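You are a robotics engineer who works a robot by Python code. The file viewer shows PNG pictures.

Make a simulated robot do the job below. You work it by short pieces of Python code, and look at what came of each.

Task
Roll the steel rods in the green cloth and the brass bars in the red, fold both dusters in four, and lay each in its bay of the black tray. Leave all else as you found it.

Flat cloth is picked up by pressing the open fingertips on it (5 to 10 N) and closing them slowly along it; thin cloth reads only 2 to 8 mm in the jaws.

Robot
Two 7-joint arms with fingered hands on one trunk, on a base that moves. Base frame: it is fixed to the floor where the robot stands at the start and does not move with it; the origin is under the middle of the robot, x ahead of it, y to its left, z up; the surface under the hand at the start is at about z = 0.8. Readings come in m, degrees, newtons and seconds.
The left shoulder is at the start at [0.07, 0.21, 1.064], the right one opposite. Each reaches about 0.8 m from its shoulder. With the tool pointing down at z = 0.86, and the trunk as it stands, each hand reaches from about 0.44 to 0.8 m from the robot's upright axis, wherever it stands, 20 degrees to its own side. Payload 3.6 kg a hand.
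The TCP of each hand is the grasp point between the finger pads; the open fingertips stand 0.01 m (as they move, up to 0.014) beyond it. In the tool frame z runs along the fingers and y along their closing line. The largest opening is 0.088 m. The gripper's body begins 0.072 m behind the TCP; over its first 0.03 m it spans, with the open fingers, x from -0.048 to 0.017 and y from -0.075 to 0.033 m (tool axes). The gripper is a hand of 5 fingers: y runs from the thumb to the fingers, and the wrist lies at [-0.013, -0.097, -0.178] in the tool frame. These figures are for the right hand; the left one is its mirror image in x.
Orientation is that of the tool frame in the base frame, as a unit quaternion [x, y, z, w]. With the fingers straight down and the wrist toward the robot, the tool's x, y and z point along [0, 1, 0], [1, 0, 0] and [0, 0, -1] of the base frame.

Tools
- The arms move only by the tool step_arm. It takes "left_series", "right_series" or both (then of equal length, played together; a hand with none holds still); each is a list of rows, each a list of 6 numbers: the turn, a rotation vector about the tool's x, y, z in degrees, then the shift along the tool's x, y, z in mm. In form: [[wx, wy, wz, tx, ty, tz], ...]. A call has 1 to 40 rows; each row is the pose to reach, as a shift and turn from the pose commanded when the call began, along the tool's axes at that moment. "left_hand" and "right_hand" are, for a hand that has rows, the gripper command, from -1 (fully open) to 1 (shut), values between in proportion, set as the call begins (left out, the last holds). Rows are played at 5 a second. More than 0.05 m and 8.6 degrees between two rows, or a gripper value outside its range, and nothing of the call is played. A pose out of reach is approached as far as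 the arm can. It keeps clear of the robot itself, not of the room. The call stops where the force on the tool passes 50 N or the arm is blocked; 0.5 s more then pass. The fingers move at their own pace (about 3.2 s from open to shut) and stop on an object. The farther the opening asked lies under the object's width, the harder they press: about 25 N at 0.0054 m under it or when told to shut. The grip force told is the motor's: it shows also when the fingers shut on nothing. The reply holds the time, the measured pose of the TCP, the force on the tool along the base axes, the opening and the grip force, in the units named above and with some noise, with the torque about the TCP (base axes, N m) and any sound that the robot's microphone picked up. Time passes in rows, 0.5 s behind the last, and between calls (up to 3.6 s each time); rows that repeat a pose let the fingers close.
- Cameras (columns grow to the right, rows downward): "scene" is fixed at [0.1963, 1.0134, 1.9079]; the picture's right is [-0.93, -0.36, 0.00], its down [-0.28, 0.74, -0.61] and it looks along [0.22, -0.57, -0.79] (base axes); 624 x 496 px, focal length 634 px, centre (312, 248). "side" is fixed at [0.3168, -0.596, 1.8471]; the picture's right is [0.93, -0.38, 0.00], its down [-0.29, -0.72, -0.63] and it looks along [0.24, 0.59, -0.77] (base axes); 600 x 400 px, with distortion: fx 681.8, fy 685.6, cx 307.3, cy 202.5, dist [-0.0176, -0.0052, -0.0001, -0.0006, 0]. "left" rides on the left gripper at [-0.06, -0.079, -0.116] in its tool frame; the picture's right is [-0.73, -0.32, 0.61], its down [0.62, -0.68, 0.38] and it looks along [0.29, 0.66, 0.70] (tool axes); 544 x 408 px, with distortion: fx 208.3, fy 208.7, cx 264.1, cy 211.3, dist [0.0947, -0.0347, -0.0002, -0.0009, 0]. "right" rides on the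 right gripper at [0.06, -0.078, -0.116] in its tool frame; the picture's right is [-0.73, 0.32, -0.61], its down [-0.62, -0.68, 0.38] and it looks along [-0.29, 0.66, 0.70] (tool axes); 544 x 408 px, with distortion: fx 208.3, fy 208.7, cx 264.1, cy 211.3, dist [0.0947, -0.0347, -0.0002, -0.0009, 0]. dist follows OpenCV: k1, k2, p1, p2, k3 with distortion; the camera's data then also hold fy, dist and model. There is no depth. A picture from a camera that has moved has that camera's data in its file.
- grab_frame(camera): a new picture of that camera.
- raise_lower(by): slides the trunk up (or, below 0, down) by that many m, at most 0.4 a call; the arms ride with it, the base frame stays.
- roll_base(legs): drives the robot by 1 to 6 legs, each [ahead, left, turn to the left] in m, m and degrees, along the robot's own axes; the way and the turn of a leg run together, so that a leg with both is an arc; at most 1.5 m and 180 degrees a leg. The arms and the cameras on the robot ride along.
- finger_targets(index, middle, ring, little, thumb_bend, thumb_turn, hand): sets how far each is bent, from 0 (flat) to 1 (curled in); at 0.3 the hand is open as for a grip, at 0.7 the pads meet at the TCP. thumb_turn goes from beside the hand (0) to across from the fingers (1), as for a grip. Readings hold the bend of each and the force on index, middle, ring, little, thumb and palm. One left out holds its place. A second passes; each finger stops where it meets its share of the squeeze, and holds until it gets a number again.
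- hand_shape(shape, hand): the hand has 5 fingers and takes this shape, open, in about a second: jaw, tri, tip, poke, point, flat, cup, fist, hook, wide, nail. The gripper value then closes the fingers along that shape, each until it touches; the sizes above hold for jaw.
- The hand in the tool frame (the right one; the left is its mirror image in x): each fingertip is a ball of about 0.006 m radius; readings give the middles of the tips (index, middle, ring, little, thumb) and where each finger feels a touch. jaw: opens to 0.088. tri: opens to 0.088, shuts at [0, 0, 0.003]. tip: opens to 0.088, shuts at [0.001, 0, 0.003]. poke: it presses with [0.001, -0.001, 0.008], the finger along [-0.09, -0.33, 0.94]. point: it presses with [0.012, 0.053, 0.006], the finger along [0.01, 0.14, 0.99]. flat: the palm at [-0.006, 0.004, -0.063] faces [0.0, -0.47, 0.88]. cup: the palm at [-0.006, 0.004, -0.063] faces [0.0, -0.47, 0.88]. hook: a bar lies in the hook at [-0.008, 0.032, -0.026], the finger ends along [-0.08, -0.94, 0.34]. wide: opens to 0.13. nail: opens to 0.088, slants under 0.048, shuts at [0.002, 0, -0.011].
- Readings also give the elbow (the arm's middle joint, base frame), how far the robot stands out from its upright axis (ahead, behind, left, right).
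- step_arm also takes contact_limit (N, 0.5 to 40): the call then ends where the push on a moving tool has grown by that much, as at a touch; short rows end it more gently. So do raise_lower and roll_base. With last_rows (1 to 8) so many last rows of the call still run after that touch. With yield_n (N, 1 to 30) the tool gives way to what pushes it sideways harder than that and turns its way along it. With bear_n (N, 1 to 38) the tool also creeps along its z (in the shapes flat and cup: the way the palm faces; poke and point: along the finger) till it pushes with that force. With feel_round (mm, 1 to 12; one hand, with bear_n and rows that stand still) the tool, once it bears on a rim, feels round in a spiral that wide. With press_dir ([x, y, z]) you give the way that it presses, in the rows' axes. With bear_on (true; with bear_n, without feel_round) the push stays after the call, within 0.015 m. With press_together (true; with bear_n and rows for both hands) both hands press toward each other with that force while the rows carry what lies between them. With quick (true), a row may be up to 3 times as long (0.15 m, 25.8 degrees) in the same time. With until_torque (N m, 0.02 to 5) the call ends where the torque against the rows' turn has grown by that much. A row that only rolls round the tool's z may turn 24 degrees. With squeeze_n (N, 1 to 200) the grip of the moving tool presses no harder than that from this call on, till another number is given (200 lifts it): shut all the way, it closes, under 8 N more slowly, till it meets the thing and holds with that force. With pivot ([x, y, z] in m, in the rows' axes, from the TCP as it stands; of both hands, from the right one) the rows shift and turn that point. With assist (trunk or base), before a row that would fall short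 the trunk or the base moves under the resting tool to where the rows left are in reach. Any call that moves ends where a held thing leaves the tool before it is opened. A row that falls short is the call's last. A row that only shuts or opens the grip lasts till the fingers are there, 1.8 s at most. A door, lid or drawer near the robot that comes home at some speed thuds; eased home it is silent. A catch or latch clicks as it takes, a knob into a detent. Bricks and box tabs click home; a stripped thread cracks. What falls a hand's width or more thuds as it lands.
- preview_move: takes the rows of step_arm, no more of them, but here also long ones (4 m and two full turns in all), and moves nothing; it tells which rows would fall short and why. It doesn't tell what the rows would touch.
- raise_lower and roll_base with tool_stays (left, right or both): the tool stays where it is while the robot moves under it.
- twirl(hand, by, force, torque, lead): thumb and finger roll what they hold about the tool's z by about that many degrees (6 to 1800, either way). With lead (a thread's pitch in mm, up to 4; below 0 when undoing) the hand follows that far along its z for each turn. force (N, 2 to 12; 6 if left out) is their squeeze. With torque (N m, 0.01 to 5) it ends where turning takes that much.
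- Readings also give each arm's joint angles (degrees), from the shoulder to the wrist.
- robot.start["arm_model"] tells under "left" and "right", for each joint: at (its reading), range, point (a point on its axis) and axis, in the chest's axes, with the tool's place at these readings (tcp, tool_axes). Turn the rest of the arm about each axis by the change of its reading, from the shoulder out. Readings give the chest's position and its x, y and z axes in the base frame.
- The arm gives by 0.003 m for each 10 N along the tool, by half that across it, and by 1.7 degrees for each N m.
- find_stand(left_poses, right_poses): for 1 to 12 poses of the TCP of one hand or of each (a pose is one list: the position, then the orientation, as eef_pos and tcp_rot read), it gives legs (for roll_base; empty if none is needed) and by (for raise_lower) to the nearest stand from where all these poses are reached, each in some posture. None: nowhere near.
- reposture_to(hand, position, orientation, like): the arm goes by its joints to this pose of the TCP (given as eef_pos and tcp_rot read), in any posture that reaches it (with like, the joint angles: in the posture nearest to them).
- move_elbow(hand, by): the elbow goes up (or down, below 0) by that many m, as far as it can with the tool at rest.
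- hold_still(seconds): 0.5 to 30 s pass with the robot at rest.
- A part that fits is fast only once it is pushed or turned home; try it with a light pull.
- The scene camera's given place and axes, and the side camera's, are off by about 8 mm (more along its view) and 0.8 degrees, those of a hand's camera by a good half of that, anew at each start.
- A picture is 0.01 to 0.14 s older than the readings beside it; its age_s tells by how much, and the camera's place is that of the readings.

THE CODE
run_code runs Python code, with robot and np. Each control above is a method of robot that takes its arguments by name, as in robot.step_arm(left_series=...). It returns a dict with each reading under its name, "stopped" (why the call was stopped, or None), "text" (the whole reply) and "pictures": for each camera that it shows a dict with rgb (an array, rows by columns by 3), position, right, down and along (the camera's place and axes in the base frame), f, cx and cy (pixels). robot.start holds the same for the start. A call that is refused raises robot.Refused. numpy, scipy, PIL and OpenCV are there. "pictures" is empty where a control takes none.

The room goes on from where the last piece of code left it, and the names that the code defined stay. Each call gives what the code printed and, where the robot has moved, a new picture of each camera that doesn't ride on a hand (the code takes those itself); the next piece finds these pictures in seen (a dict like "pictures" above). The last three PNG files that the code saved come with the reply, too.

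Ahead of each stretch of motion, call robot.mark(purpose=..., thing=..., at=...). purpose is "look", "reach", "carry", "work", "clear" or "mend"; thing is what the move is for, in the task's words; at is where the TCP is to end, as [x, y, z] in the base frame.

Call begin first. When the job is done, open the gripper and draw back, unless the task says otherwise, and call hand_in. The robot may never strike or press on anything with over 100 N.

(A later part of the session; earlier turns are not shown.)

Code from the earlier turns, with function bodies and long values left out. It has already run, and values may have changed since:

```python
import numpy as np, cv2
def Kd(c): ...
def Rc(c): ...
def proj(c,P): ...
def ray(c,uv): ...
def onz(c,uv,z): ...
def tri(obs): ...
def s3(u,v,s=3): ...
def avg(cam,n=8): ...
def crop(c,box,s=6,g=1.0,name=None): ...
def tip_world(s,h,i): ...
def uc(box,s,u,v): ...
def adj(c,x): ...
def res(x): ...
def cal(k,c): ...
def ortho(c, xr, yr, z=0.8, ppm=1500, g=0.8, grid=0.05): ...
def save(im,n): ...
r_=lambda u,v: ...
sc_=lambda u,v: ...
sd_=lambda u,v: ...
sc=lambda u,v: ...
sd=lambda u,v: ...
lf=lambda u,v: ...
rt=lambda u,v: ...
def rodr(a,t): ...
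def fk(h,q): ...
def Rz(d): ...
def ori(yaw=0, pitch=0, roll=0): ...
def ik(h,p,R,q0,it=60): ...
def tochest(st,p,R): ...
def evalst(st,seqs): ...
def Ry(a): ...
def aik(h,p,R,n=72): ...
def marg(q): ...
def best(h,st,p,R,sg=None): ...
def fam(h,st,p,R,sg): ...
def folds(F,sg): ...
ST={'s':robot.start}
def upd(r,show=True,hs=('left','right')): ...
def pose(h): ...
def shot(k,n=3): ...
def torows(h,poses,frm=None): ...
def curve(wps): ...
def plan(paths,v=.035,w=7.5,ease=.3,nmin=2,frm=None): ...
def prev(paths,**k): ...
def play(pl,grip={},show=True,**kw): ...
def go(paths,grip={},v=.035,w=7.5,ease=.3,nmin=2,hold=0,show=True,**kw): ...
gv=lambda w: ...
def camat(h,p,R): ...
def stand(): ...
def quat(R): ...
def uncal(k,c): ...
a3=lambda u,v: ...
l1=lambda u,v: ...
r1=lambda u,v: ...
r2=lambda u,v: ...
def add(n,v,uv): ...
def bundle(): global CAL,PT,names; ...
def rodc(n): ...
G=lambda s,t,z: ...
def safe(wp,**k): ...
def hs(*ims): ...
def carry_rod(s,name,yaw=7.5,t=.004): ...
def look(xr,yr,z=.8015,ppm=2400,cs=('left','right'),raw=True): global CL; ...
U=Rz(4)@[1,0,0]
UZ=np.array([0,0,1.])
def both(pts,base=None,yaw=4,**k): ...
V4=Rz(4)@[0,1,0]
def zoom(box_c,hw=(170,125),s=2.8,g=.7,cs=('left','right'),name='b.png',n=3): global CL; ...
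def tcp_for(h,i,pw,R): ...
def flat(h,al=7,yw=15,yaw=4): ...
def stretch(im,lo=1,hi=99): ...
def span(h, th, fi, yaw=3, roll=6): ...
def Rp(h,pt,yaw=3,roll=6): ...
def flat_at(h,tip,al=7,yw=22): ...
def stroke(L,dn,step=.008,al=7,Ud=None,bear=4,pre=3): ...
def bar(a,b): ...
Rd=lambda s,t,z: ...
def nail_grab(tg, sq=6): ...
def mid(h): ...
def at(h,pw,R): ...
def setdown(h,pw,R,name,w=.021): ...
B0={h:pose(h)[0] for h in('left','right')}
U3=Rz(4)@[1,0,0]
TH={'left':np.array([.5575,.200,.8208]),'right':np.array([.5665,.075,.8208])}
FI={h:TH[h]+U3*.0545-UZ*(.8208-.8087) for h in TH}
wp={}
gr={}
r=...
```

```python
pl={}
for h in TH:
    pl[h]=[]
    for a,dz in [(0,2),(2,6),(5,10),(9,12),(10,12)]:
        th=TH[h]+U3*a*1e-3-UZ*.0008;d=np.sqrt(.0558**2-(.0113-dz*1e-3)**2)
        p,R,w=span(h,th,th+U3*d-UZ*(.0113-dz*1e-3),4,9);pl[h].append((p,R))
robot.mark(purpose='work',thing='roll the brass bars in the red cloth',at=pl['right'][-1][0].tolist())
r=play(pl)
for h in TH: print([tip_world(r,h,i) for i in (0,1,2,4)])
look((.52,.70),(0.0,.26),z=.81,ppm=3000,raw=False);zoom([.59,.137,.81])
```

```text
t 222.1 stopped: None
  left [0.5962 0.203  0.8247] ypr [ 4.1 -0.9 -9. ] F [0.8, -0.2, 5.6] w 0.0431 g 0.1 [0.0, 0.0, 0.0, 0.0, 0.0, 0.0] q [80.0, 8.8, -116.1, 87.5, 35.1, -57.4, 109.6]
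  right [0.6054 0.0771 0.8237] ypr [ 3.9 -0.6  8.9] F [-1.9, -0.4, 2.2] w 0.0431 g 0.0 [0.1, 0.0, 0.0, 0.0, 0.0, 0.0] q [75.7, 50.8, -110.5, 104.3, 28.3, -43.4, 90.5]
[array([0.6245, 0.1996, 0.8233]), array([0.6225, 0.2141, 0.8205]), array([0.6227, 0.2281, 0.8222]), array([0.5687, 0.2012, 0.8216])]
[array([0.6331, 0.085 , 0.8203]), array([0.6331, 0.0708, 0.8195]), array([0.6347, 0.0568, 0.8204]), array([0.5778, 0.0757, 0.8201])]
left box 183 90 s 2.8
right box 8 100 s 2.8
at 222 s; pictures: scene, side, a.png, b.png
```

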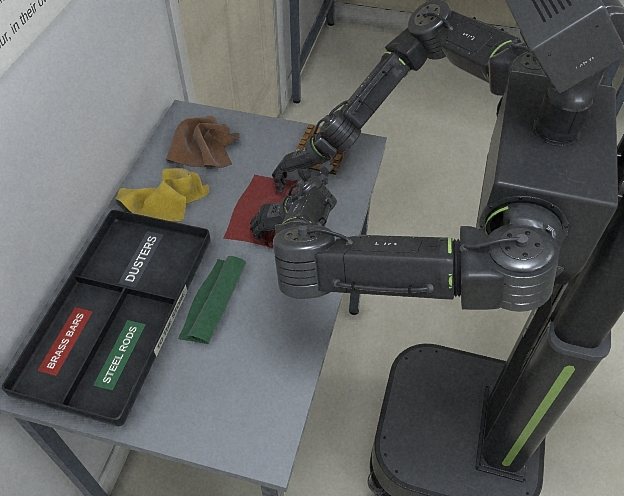

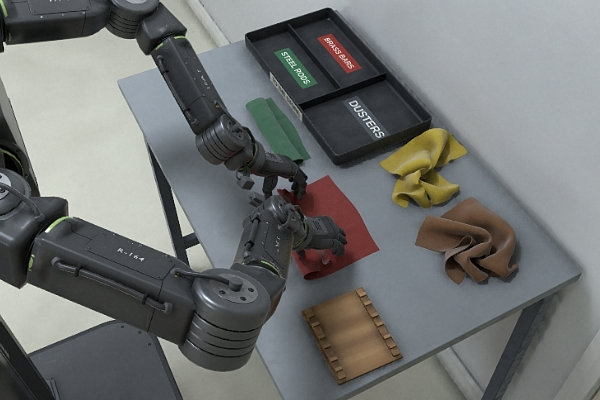

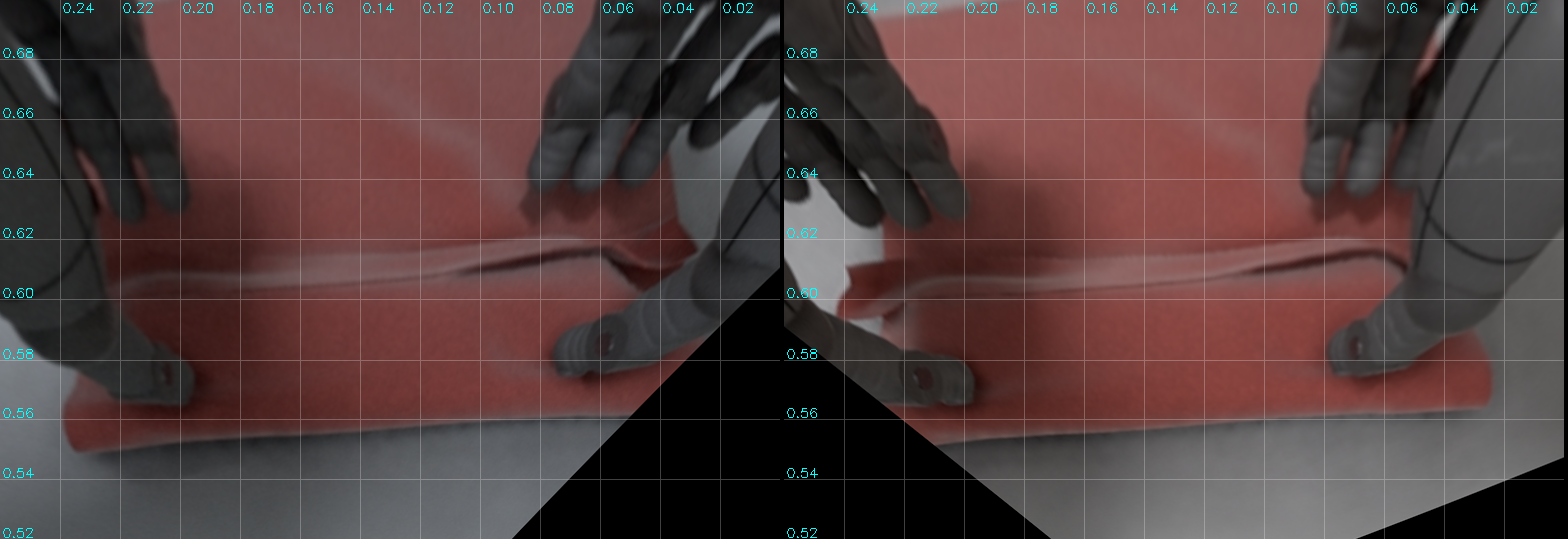

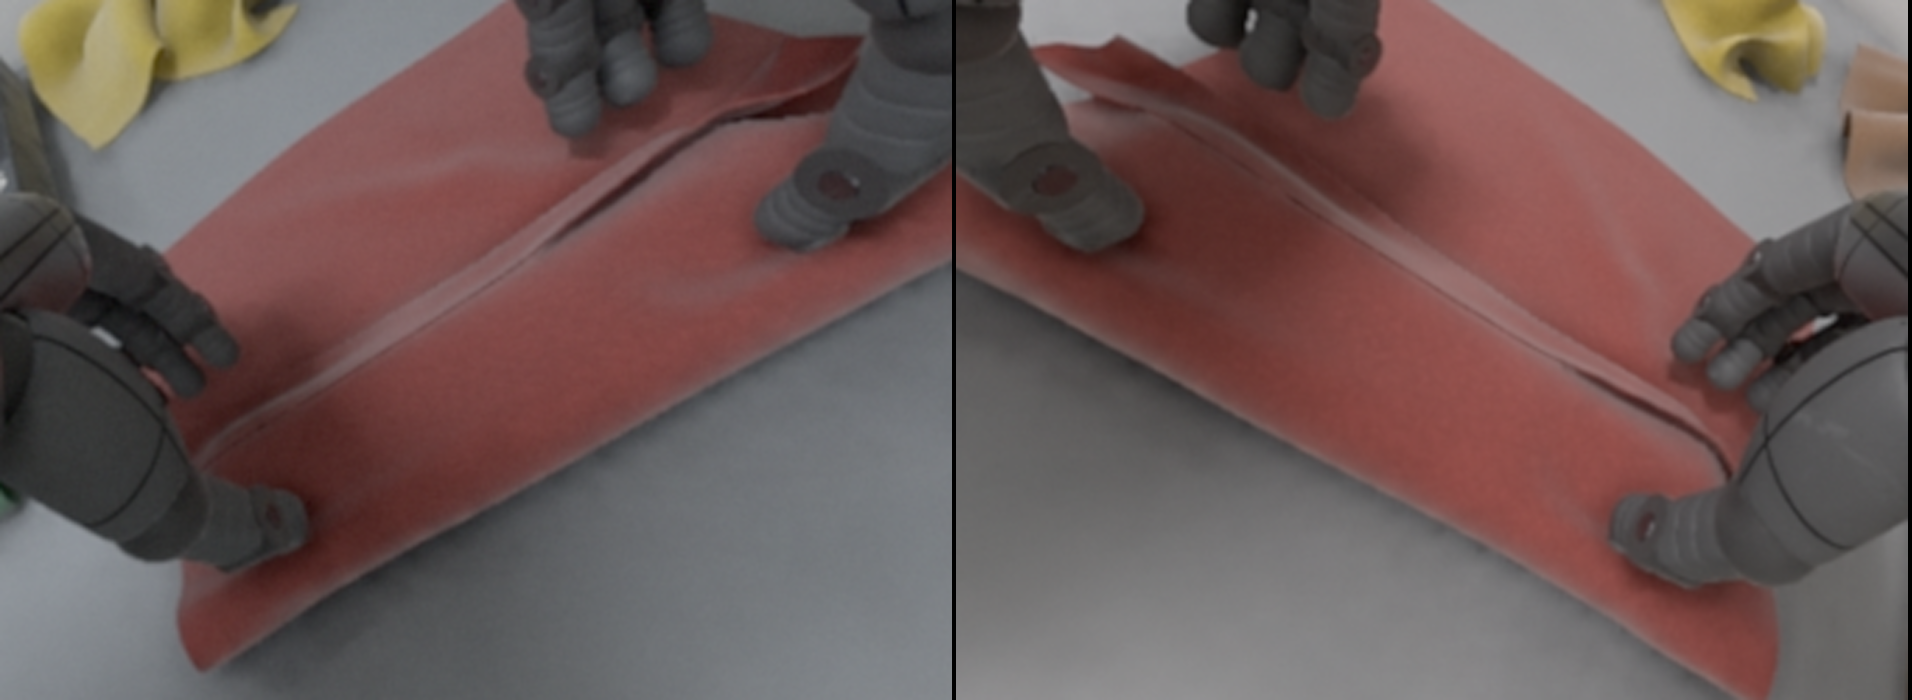

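```python
rows=[[0,0,0,0,3.*(i+1),0] for i in range(8)]
r=upd(robot.step_arm(left_series=rows,right_series=rows,bear_n=3))
for h in TH: print([tip_world(r,h,i) for i in (0,4)])
look((.52,.74),(0.0,.26),z=.81,ppm=3000,raw=False);zoom([.6,.137,.81])
```

```text
t 224.4 stopped: None
  left [0.6192 0.2047 0.823 ] ypr [ 4.1 -0.9 -9. ] F [-1.5, 0.0, 2.4] w 0.044 g 0.1 [0.1, 0.0, 0.1, 0.0, 0.2, 0.1] q [79.4, 7.7, -115.3, 81.5, 37.4, -54.0, 105.4]
  right [0.6283 0.0793 0.8231] ypr [ 3.9 -0.6  8.9] F [-1.6, -0.8, 2.9] w 0.0437 g 0.0 [0.0, 0.0, 0.1, 0.0, 0.1, 0.0] q [76.4, 48.0, -110.2, 98.7, 32.1, -40.9, 87.4]
[array([0.6475, 0.2013, 0.8216]), array([0.5912, 0.2024, 0.8201])]
[array([0.656 , 0.0872, 0.8197]), array([0.5997, 0.0777, 0.8207])]
left box 196 102 s 2.8
right box 0 116 s 2.8
at 224 s; pictures: scene, side, a.png, b.png
```

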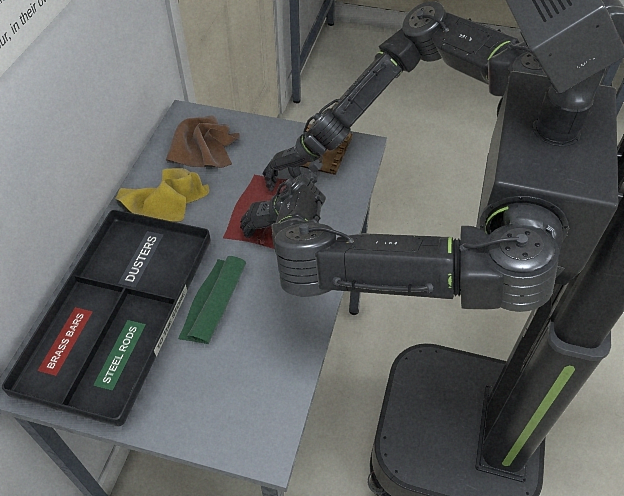

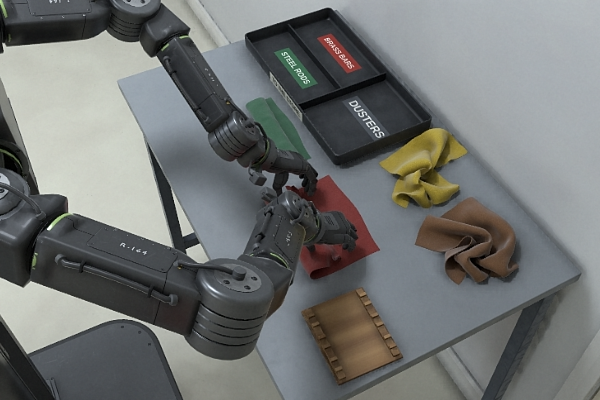

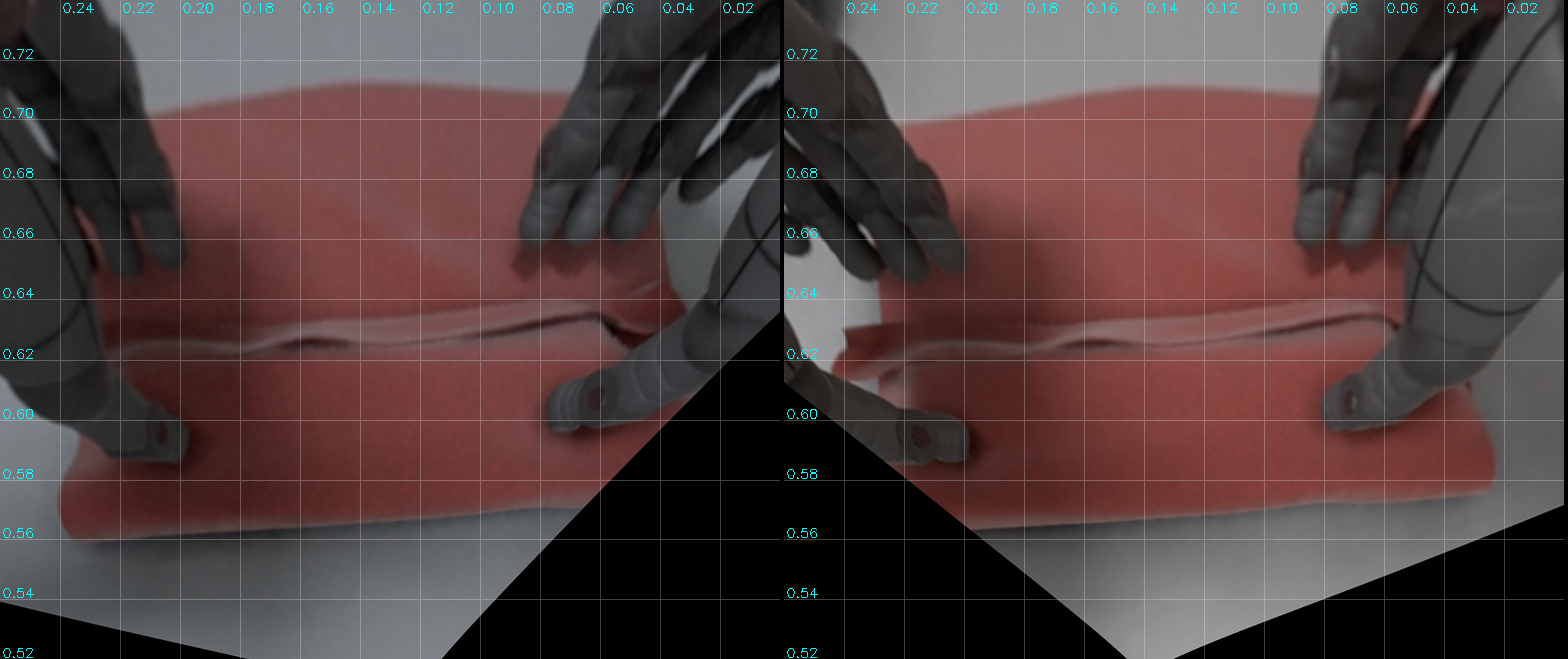

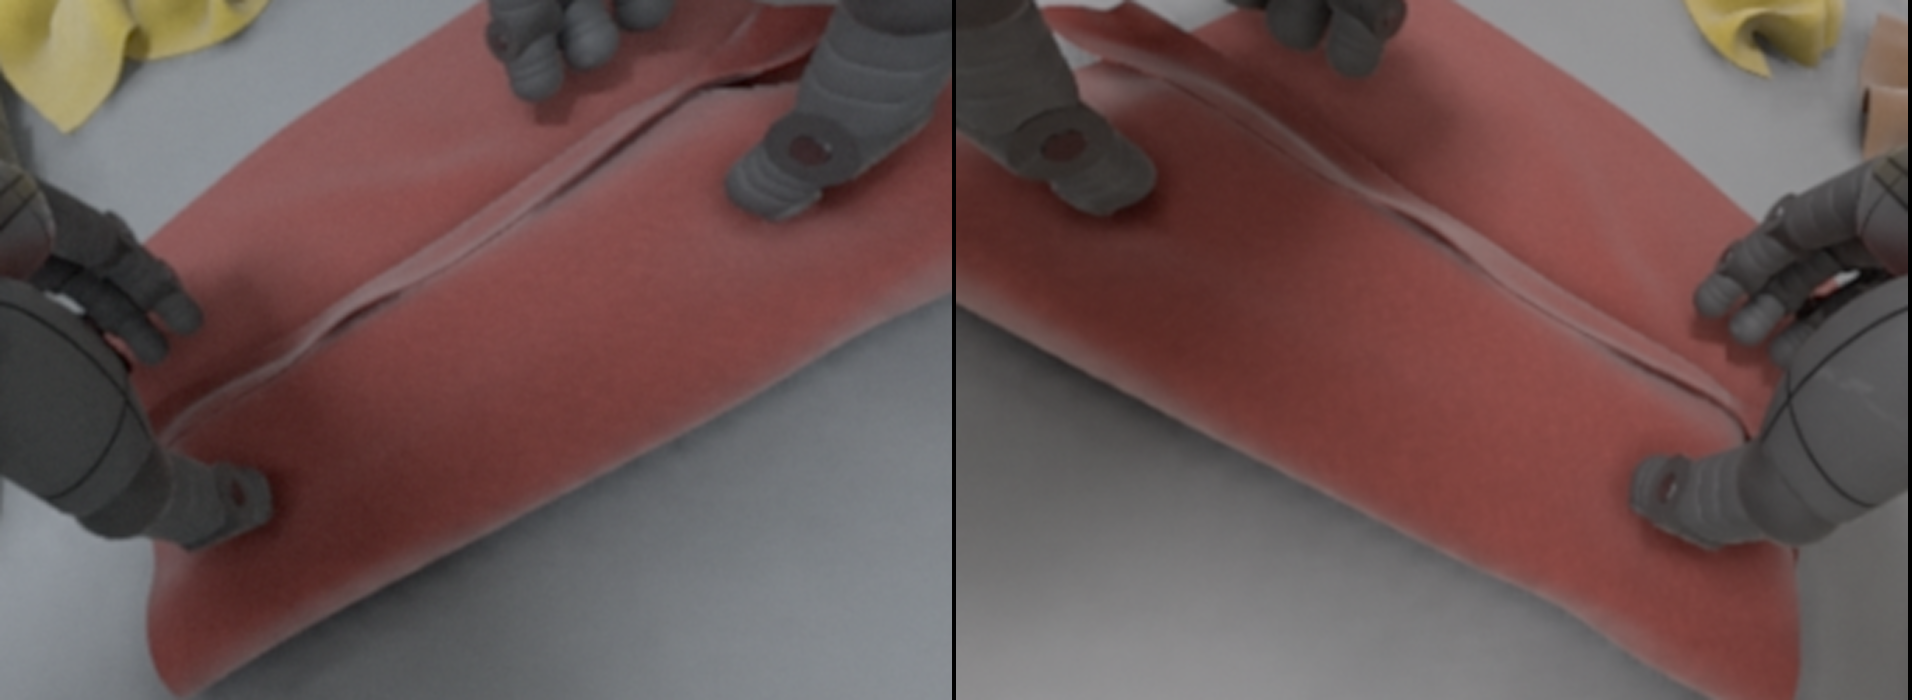

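```python
TH={h:np.r_[tip_world(ST['s'],h,4)[:2],.8212] for h in TH}
FI={h:TH[h]+U3*.049-UZ*(.8212-.8087) for h in TH}
pl={};gr={}
for h in TH:
    pl[h]=[]
    for dz in (12,9,5,2,0,0):
        p,R,w=span(h,TH[h],FI[h]+UZ*dz*1e-3+U3*(.0015 if dz>3 else 0),4,9);pl[h].append((p,R))
    gr[h]=gv(w+.001)
    pl[h]+=[(p-U3*d*1e-3,R) for d in (2,5,9,13,17,21,25,29,33,36,38)]
robot.mark(purpose='mend',thing='draw the red hem back to the foot of the brass bars',at=pl['right'][-1][0].tolist())
r=play(pl,gr)
for h in TH: print([tip_world(r,h,i) for i in (0,1,2,4)])
look((.50,.74),(0.0,.26),z=.81,ppm=3000,raw=False);zoom([.575,.137,.81])
```

```text
t 228.4 stopped: None
  left [0.5808 0.2009 0.8176] ypr [ 1.9 13.8 -9.4] F [1.1, 0.0, 2.2] w 0.0392 g 0.2 [0.2, 0.1, 0.0, 0.1, 0.0, 0.0] q [80.7, 8.3, -114.1, 81.3, 58.1, -52.1, 92.0]
  right [0.5892 0.0772 0.8173] ypr [ 6.4 13.9  9.2] F [1.6, -0.4, 3.8] w 0.0389 g 0.1 [0.1, 0.6, 0.0, 0.0, 0.0, 0.1] q [82.4, 47.1, -115.8, 98.5, 57.4, -41.7, 71.5]
[array([0.6049, 0.1956, 0.8095]), array([0.6055, 0.2098, 0.8074]), array([0.6035, 0.2241, 0.8075]), array([0.5551, 0.1993, 0.8219])]
[array([0.6125, 0.0837, 0.8091]), array([0.6137, 0.0709, 0.8074]), array([0.6156, 0.0574, 0.8067]), array([0.564 , 0.0751, 0.8213])]
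left box 174 83 s 2.8
right box 15 91 s 2.8
at 229 s; pictures: scene, side, a.png, b.png
```

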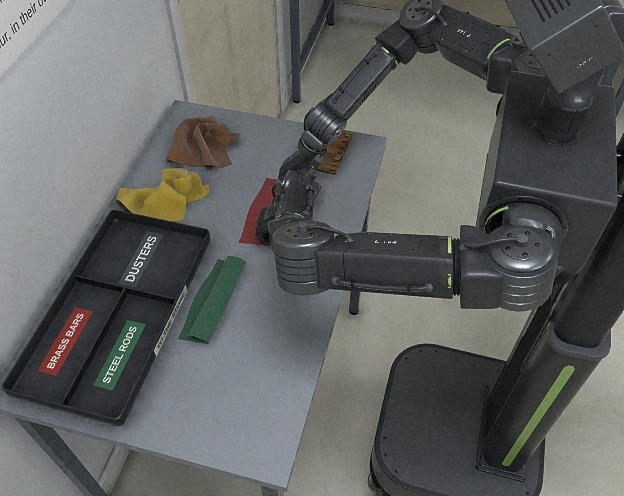

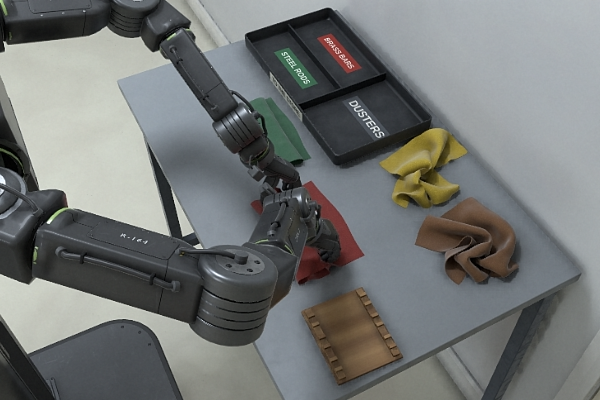

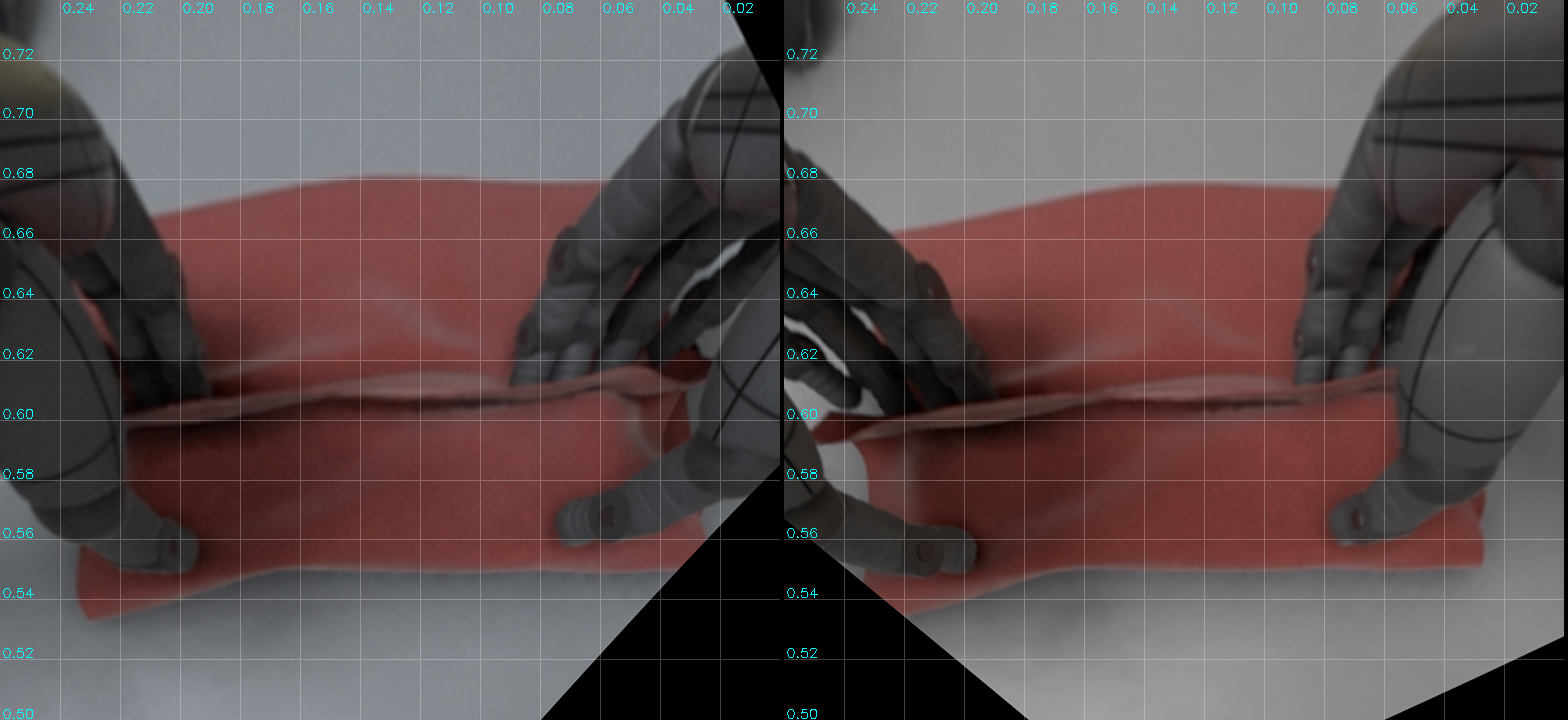

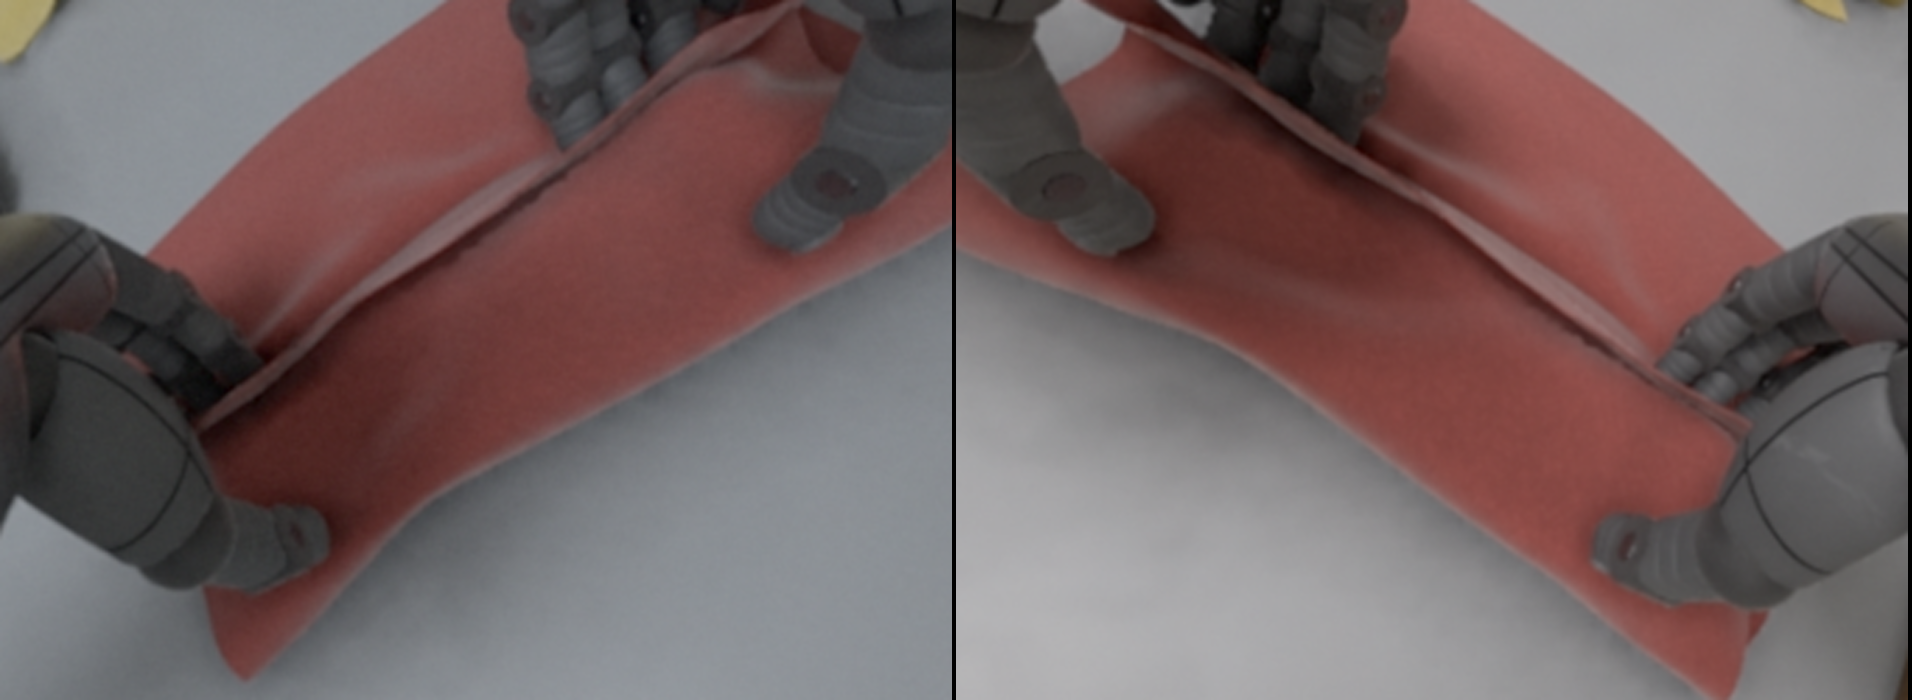

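```python
TH={h:np.r_[tip_world(ST['s'],h,4)[:2],.8203] for h in TH}
pl={};gr={}
for h in TH:
    pl[h]=[]
    for a in (5.5,11,16.5,22,22):
        p,R,w=span(h,TH[h],TH[h]+U3*(.0495+a*1e-3)-UZ*(.8203-.8078),4,9);pl[h].append((p,R))
    gr[h]=gv(w)
robot.mark(purpose='mend',thing='smooth the tail of the red cloth',at=pl['right'][-1][0].tolist())
r=play(pl,gr)
for h in TH: print([tip_world(r,h,i) for i in (0,1,2,4)])
look((.50,.74),(0.0,.26),z=.81,ppm=3000,raw=False);zoom([.575,.137,.81])
```

```text
t 230.5 stopped: None
  left [0.591  0.2016 0.8177] ypr [ 2.1  9.9 -9.1] F [0.0, 0.1, 4.6] w 0.0585 g 0.0 [0.0, 1.4, 0.1, 0.1, 0.0, 0.0] q [80.6, 8.0, -114.8, 81.1, 52.7, -51.8, 95.3]
  right [0.5991 0.0785 0.8178] ypr [5.8 9.8 9.1] F [-2.5, -1.0, 4.2] w 0.0591 g 0.0 [0.0, 2.8, 0.0, 0.0, 0.1, 0.1] q [82.2, 46.9, -116.5, 98.6, 50.4, -40.1, 77.2]
[array([0.6251, 0.1978, 0.8096]), array([0.6276, 0.2112, 0.8072]), array([0.6251, 0.2256, 0.8079]), array([0.5552, 0.2001, 0.8226])]
[array([0.6329, 0.0876, 0.8091]), array([0.6358, 0.0743, 0.8069]), array([0.6363, 0.0595, 0.8064]), array([0.5643, 0.0745, 0.8212])]
left box 185 95 s 2.8
right box 5 104 s 2.8
at 230 s; pictures: scene, side, a.png, b.png
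```

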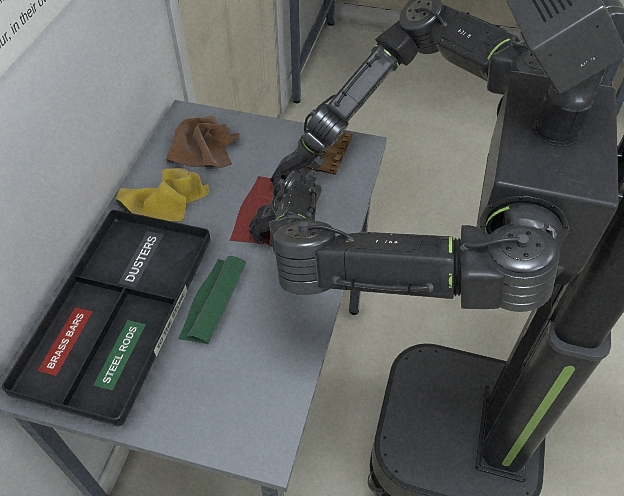

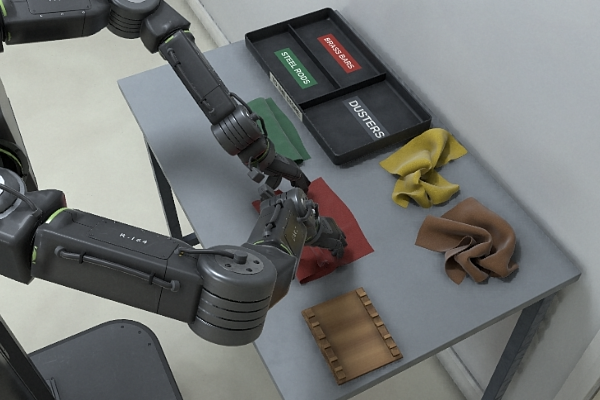

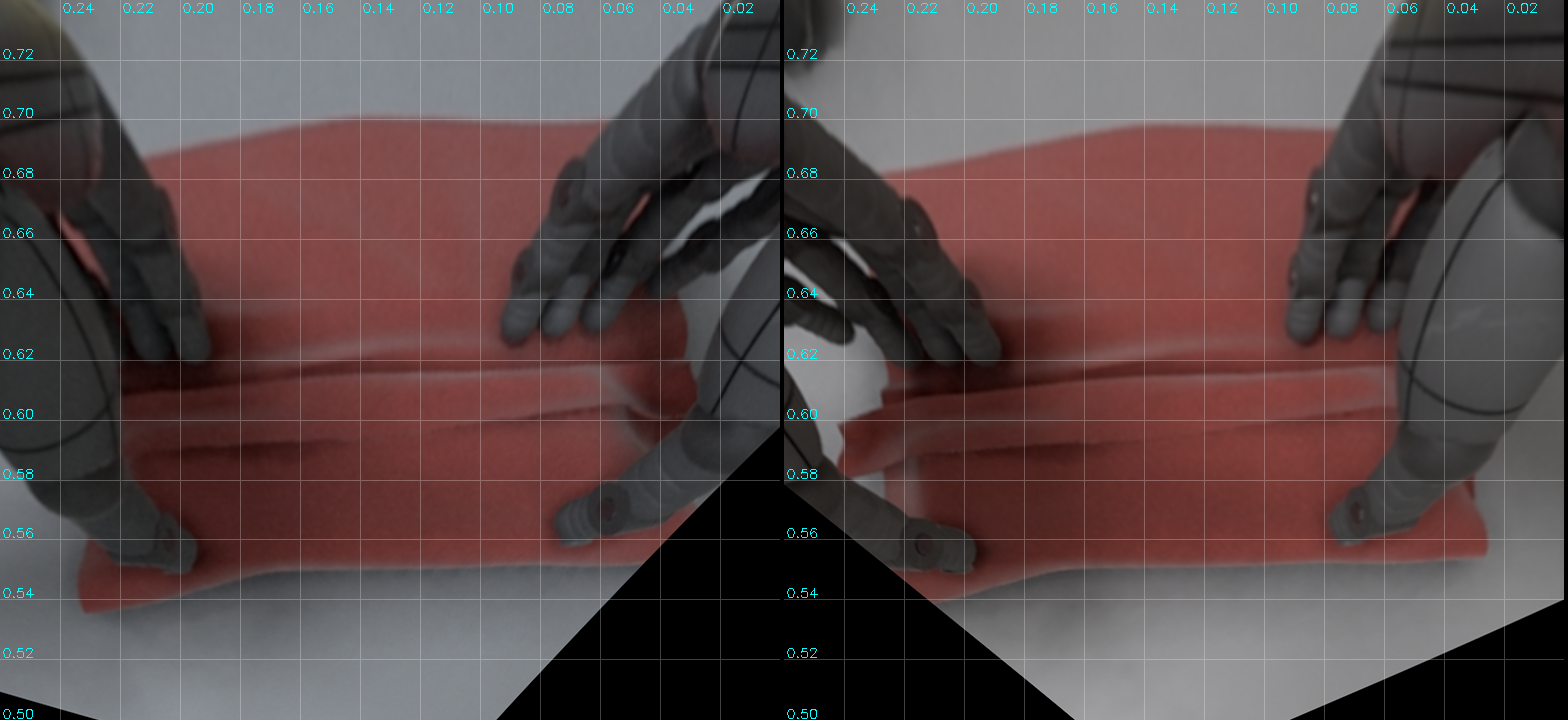

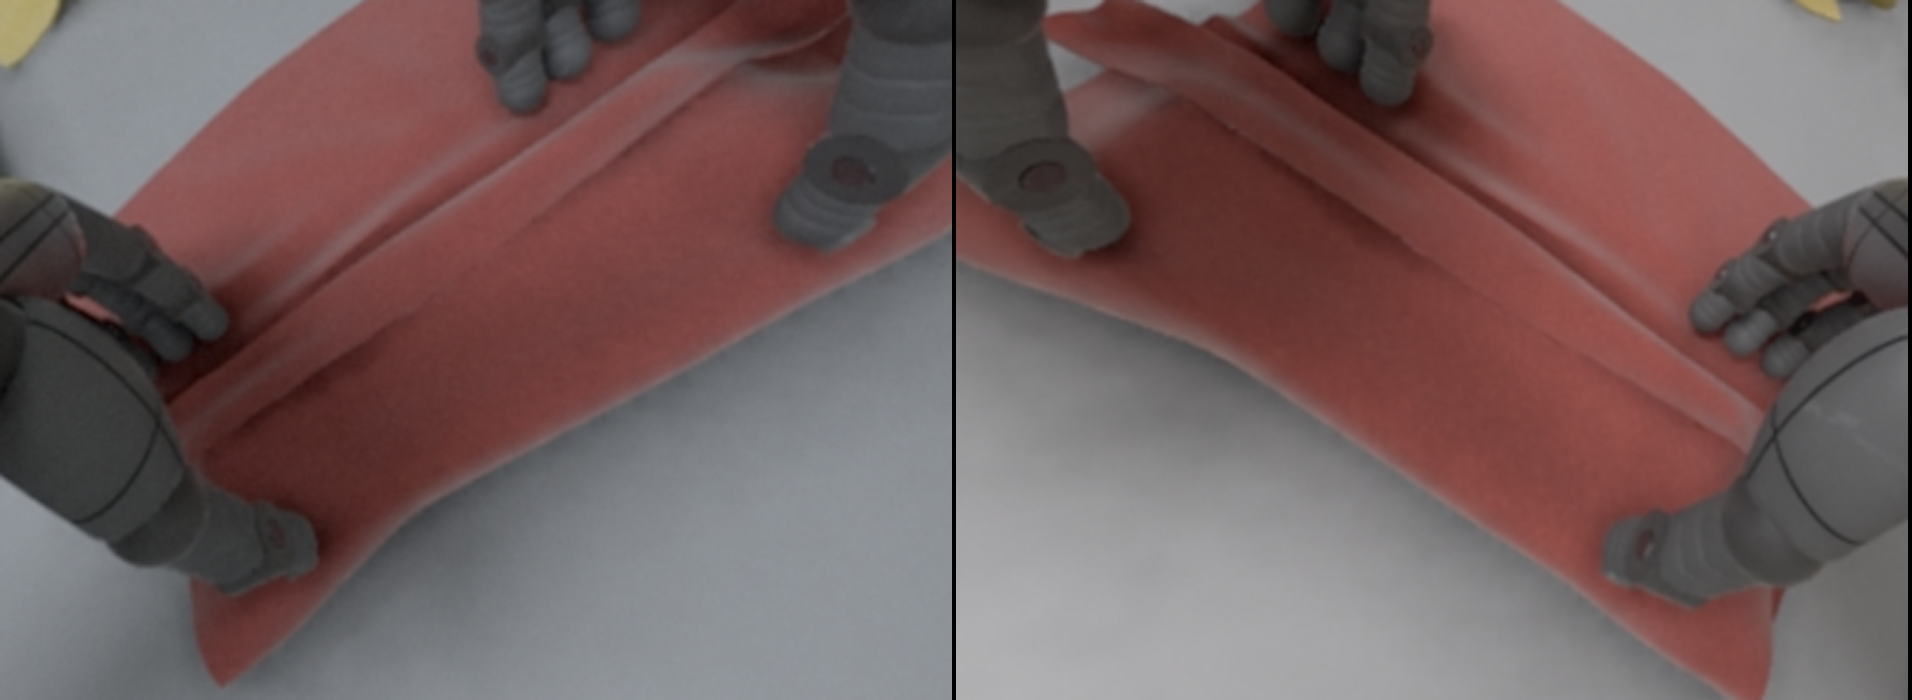

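```python
import time
c1=shot('scene');c2=shot('side')
save(hs(crop(c1,(0,0,624,496),1.5,.8),crop(c2,(0,0,600,400),1.86,.8)),'c.png')
look((.50,.74),(.0,.28),z=.81,ppm=2600)
for h in ('left','right'):
    print(h,pose(h)[0],[tip_world(ST['s'],h,i).round(4).tolist() for i in range(5)])
```

```text
left [0.591  0.2016 0.8177] [[0.6251, 0.1978, 0.8096], [0.6276, 0.2112, 0.8072], [0.6251, 0.2256, 0.8079], [0.6268, 0.2403, 0.8162], [0.5552, 0.2001, 0.8226]]
right [0.5991 0.0785 0.8178] [[0.6329, 0.0876, 0.8091], [0.6358, 0.0743, 0.8069], [0.6363, 0.0595, 0.8064], [0.64, 0.0447, 0.8167], [0.5643, 0.0745, 0.8212]]
at 230 s; pictures: a.png, b.png
```

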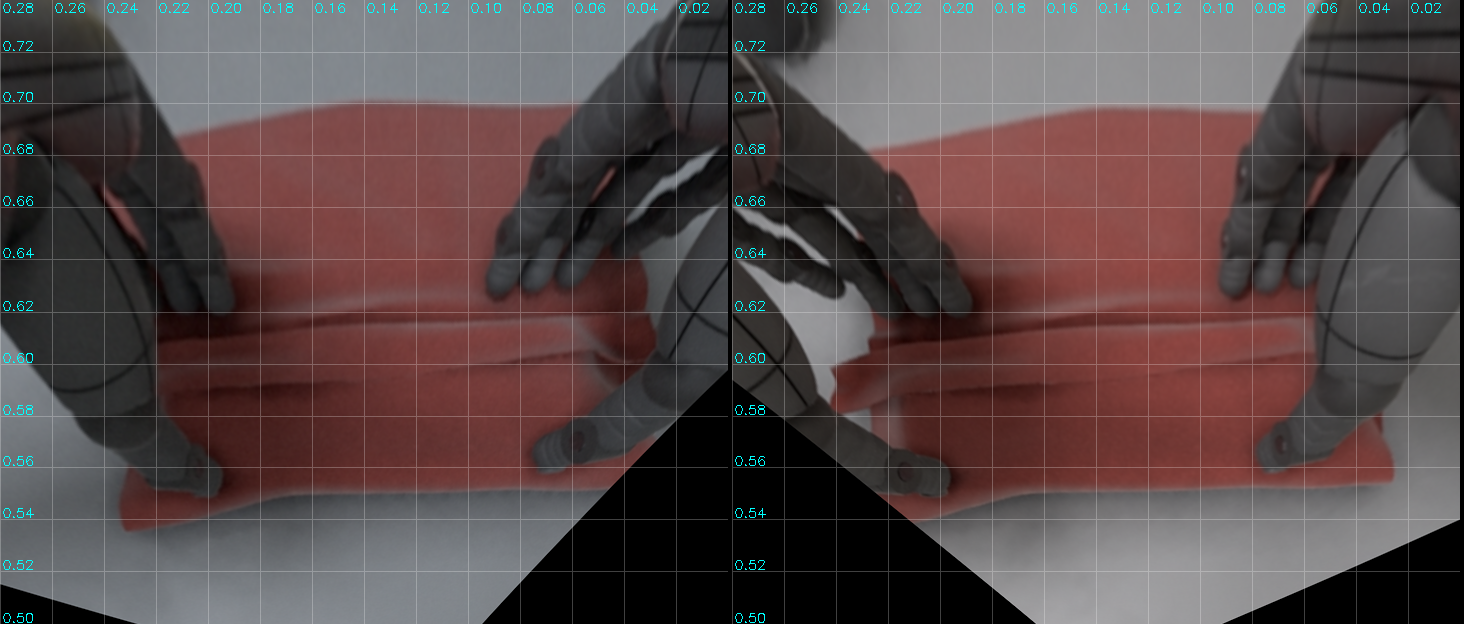

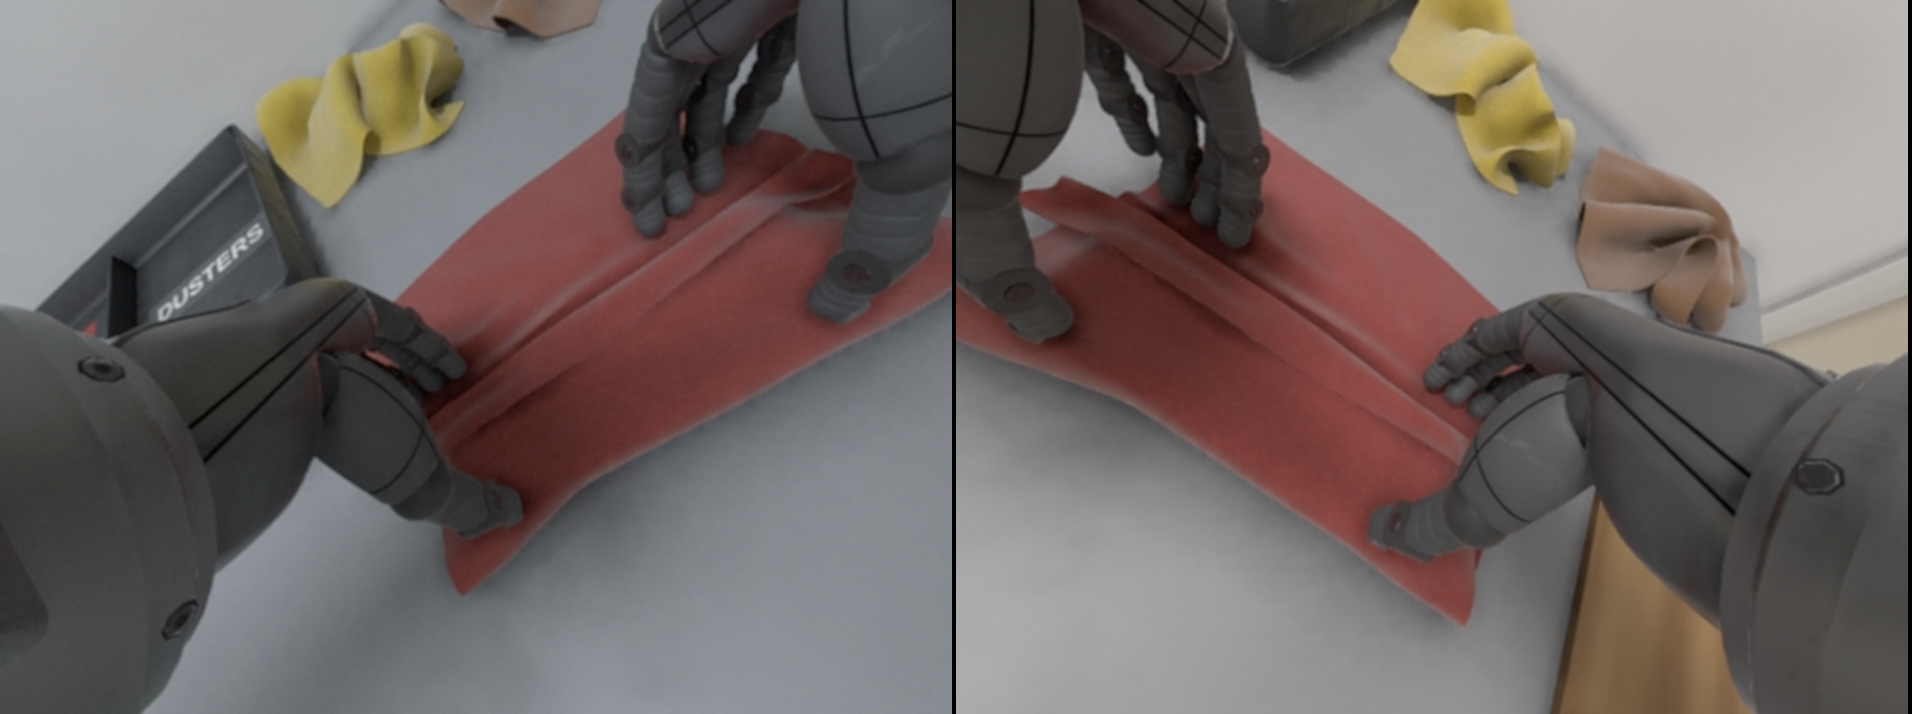

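```python
save(crop(c1,(0,0,624,496),2,.8),'a.png');save(crop(c2,(0,0,600,400),2.2,.8),'b.png')
```

```text
at 230 s; pictures: a.png, b.png
```

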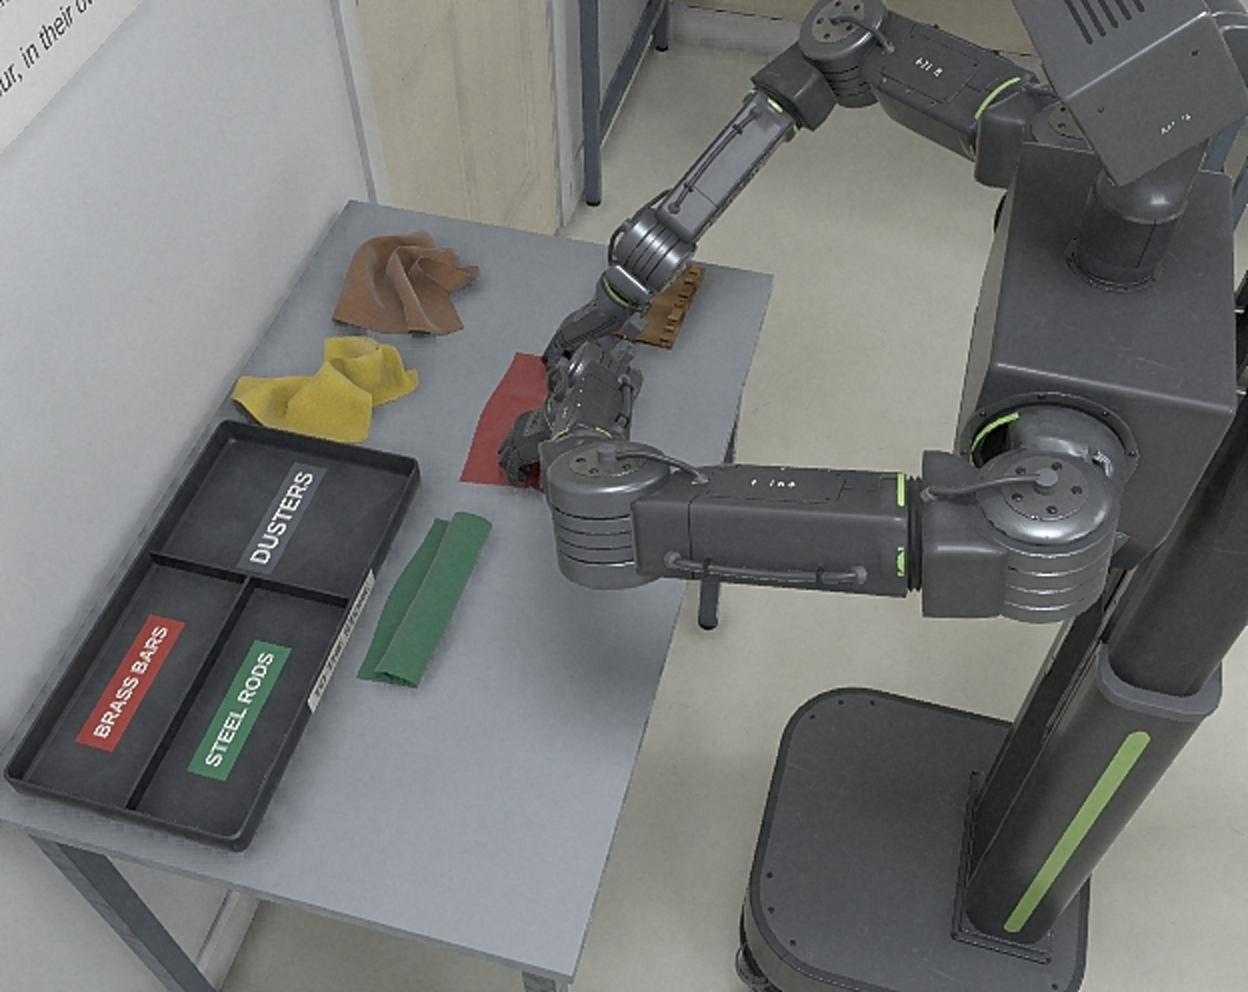

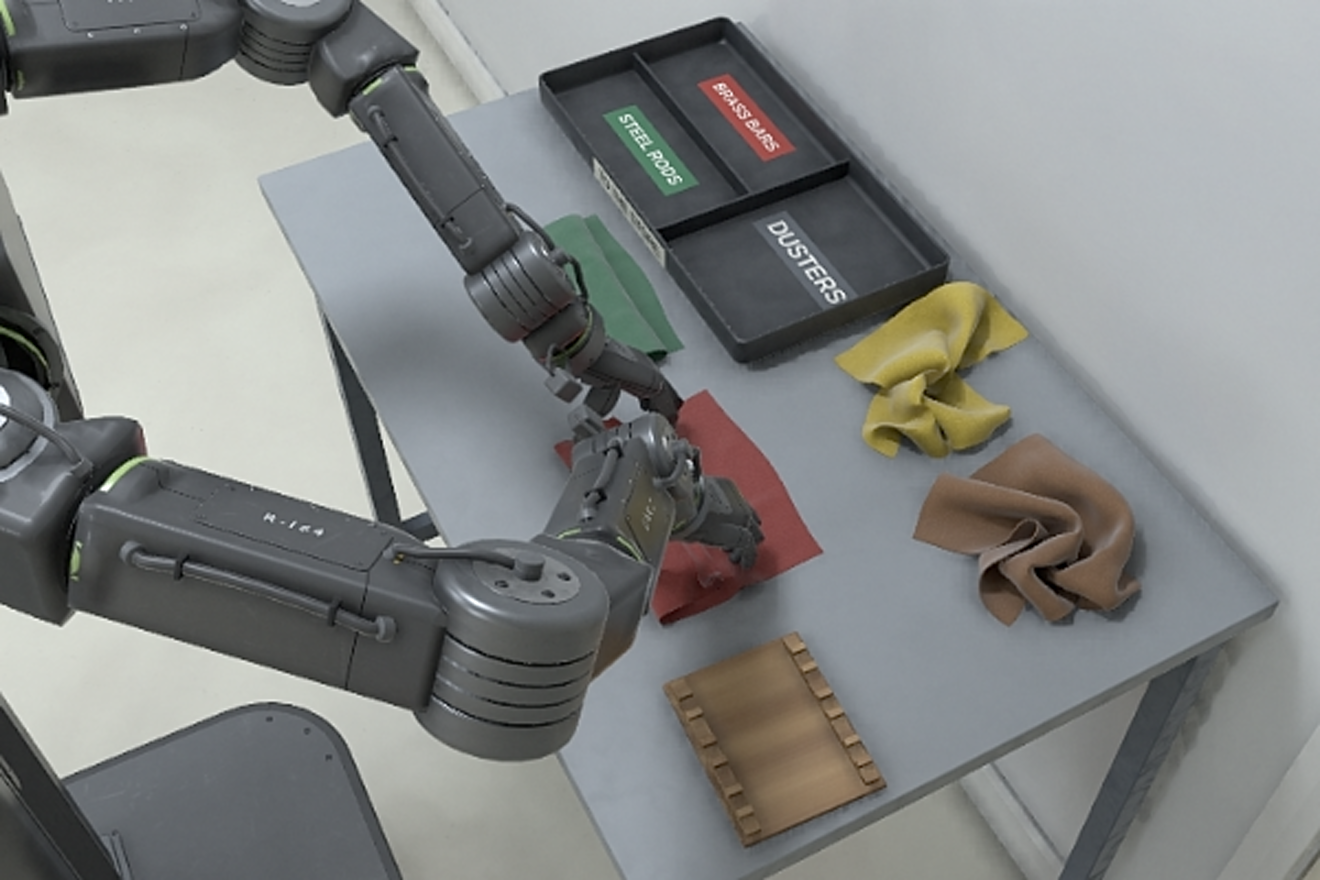

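```python
zoom(np.array([.605,.137,.81]),hw=(130,100),s=3.6,g=.7,n=5)
s=ST['s']
for h in ('left','right'): print(s[h+'_fingertips'],s[h+'_width'],s[h+'_wrist_force'])
print(TH,FI,U,U3,V4)
```

```text
left box 201 88 s 3.6
right box 74 99 s 3.6
[[-0.0047, 0.0348, 0.0029], [0.0087, 0.0382, 0.0026], [0.023, 0.0361, 0.0], [0.0361, 0.0369, -0.0108], [0.0001, -0.0361, 0.0014]] 0.0585 [0.0, 0.1, 4.6]
[[0.0052, 0.0355, 0.0036], [-0.0085, 0.0374, 0.0033], [-0.0232, 0.0365, 0.0016], [-0.0364, 0.0369, -0.0112], [-0.0009, -0.0351, 0.0025]] 0.0591 [-2.5, -1.0, 4.2]
{'left': array([0.5551, 0.1993, 0.8203]), 'right': array([0.564 , 0.0751, 0.8203])} {'left': array([0.6401, 0.2058, 0.8087]), 'right': array([0.6486, 0.0811, 0.8087])} [0.9976 0.0698 0.    ] [0.9976 0.0698 0.    ] [-0.0698  0.9976  0.    ]
at 230 s; pictures: b.png
```

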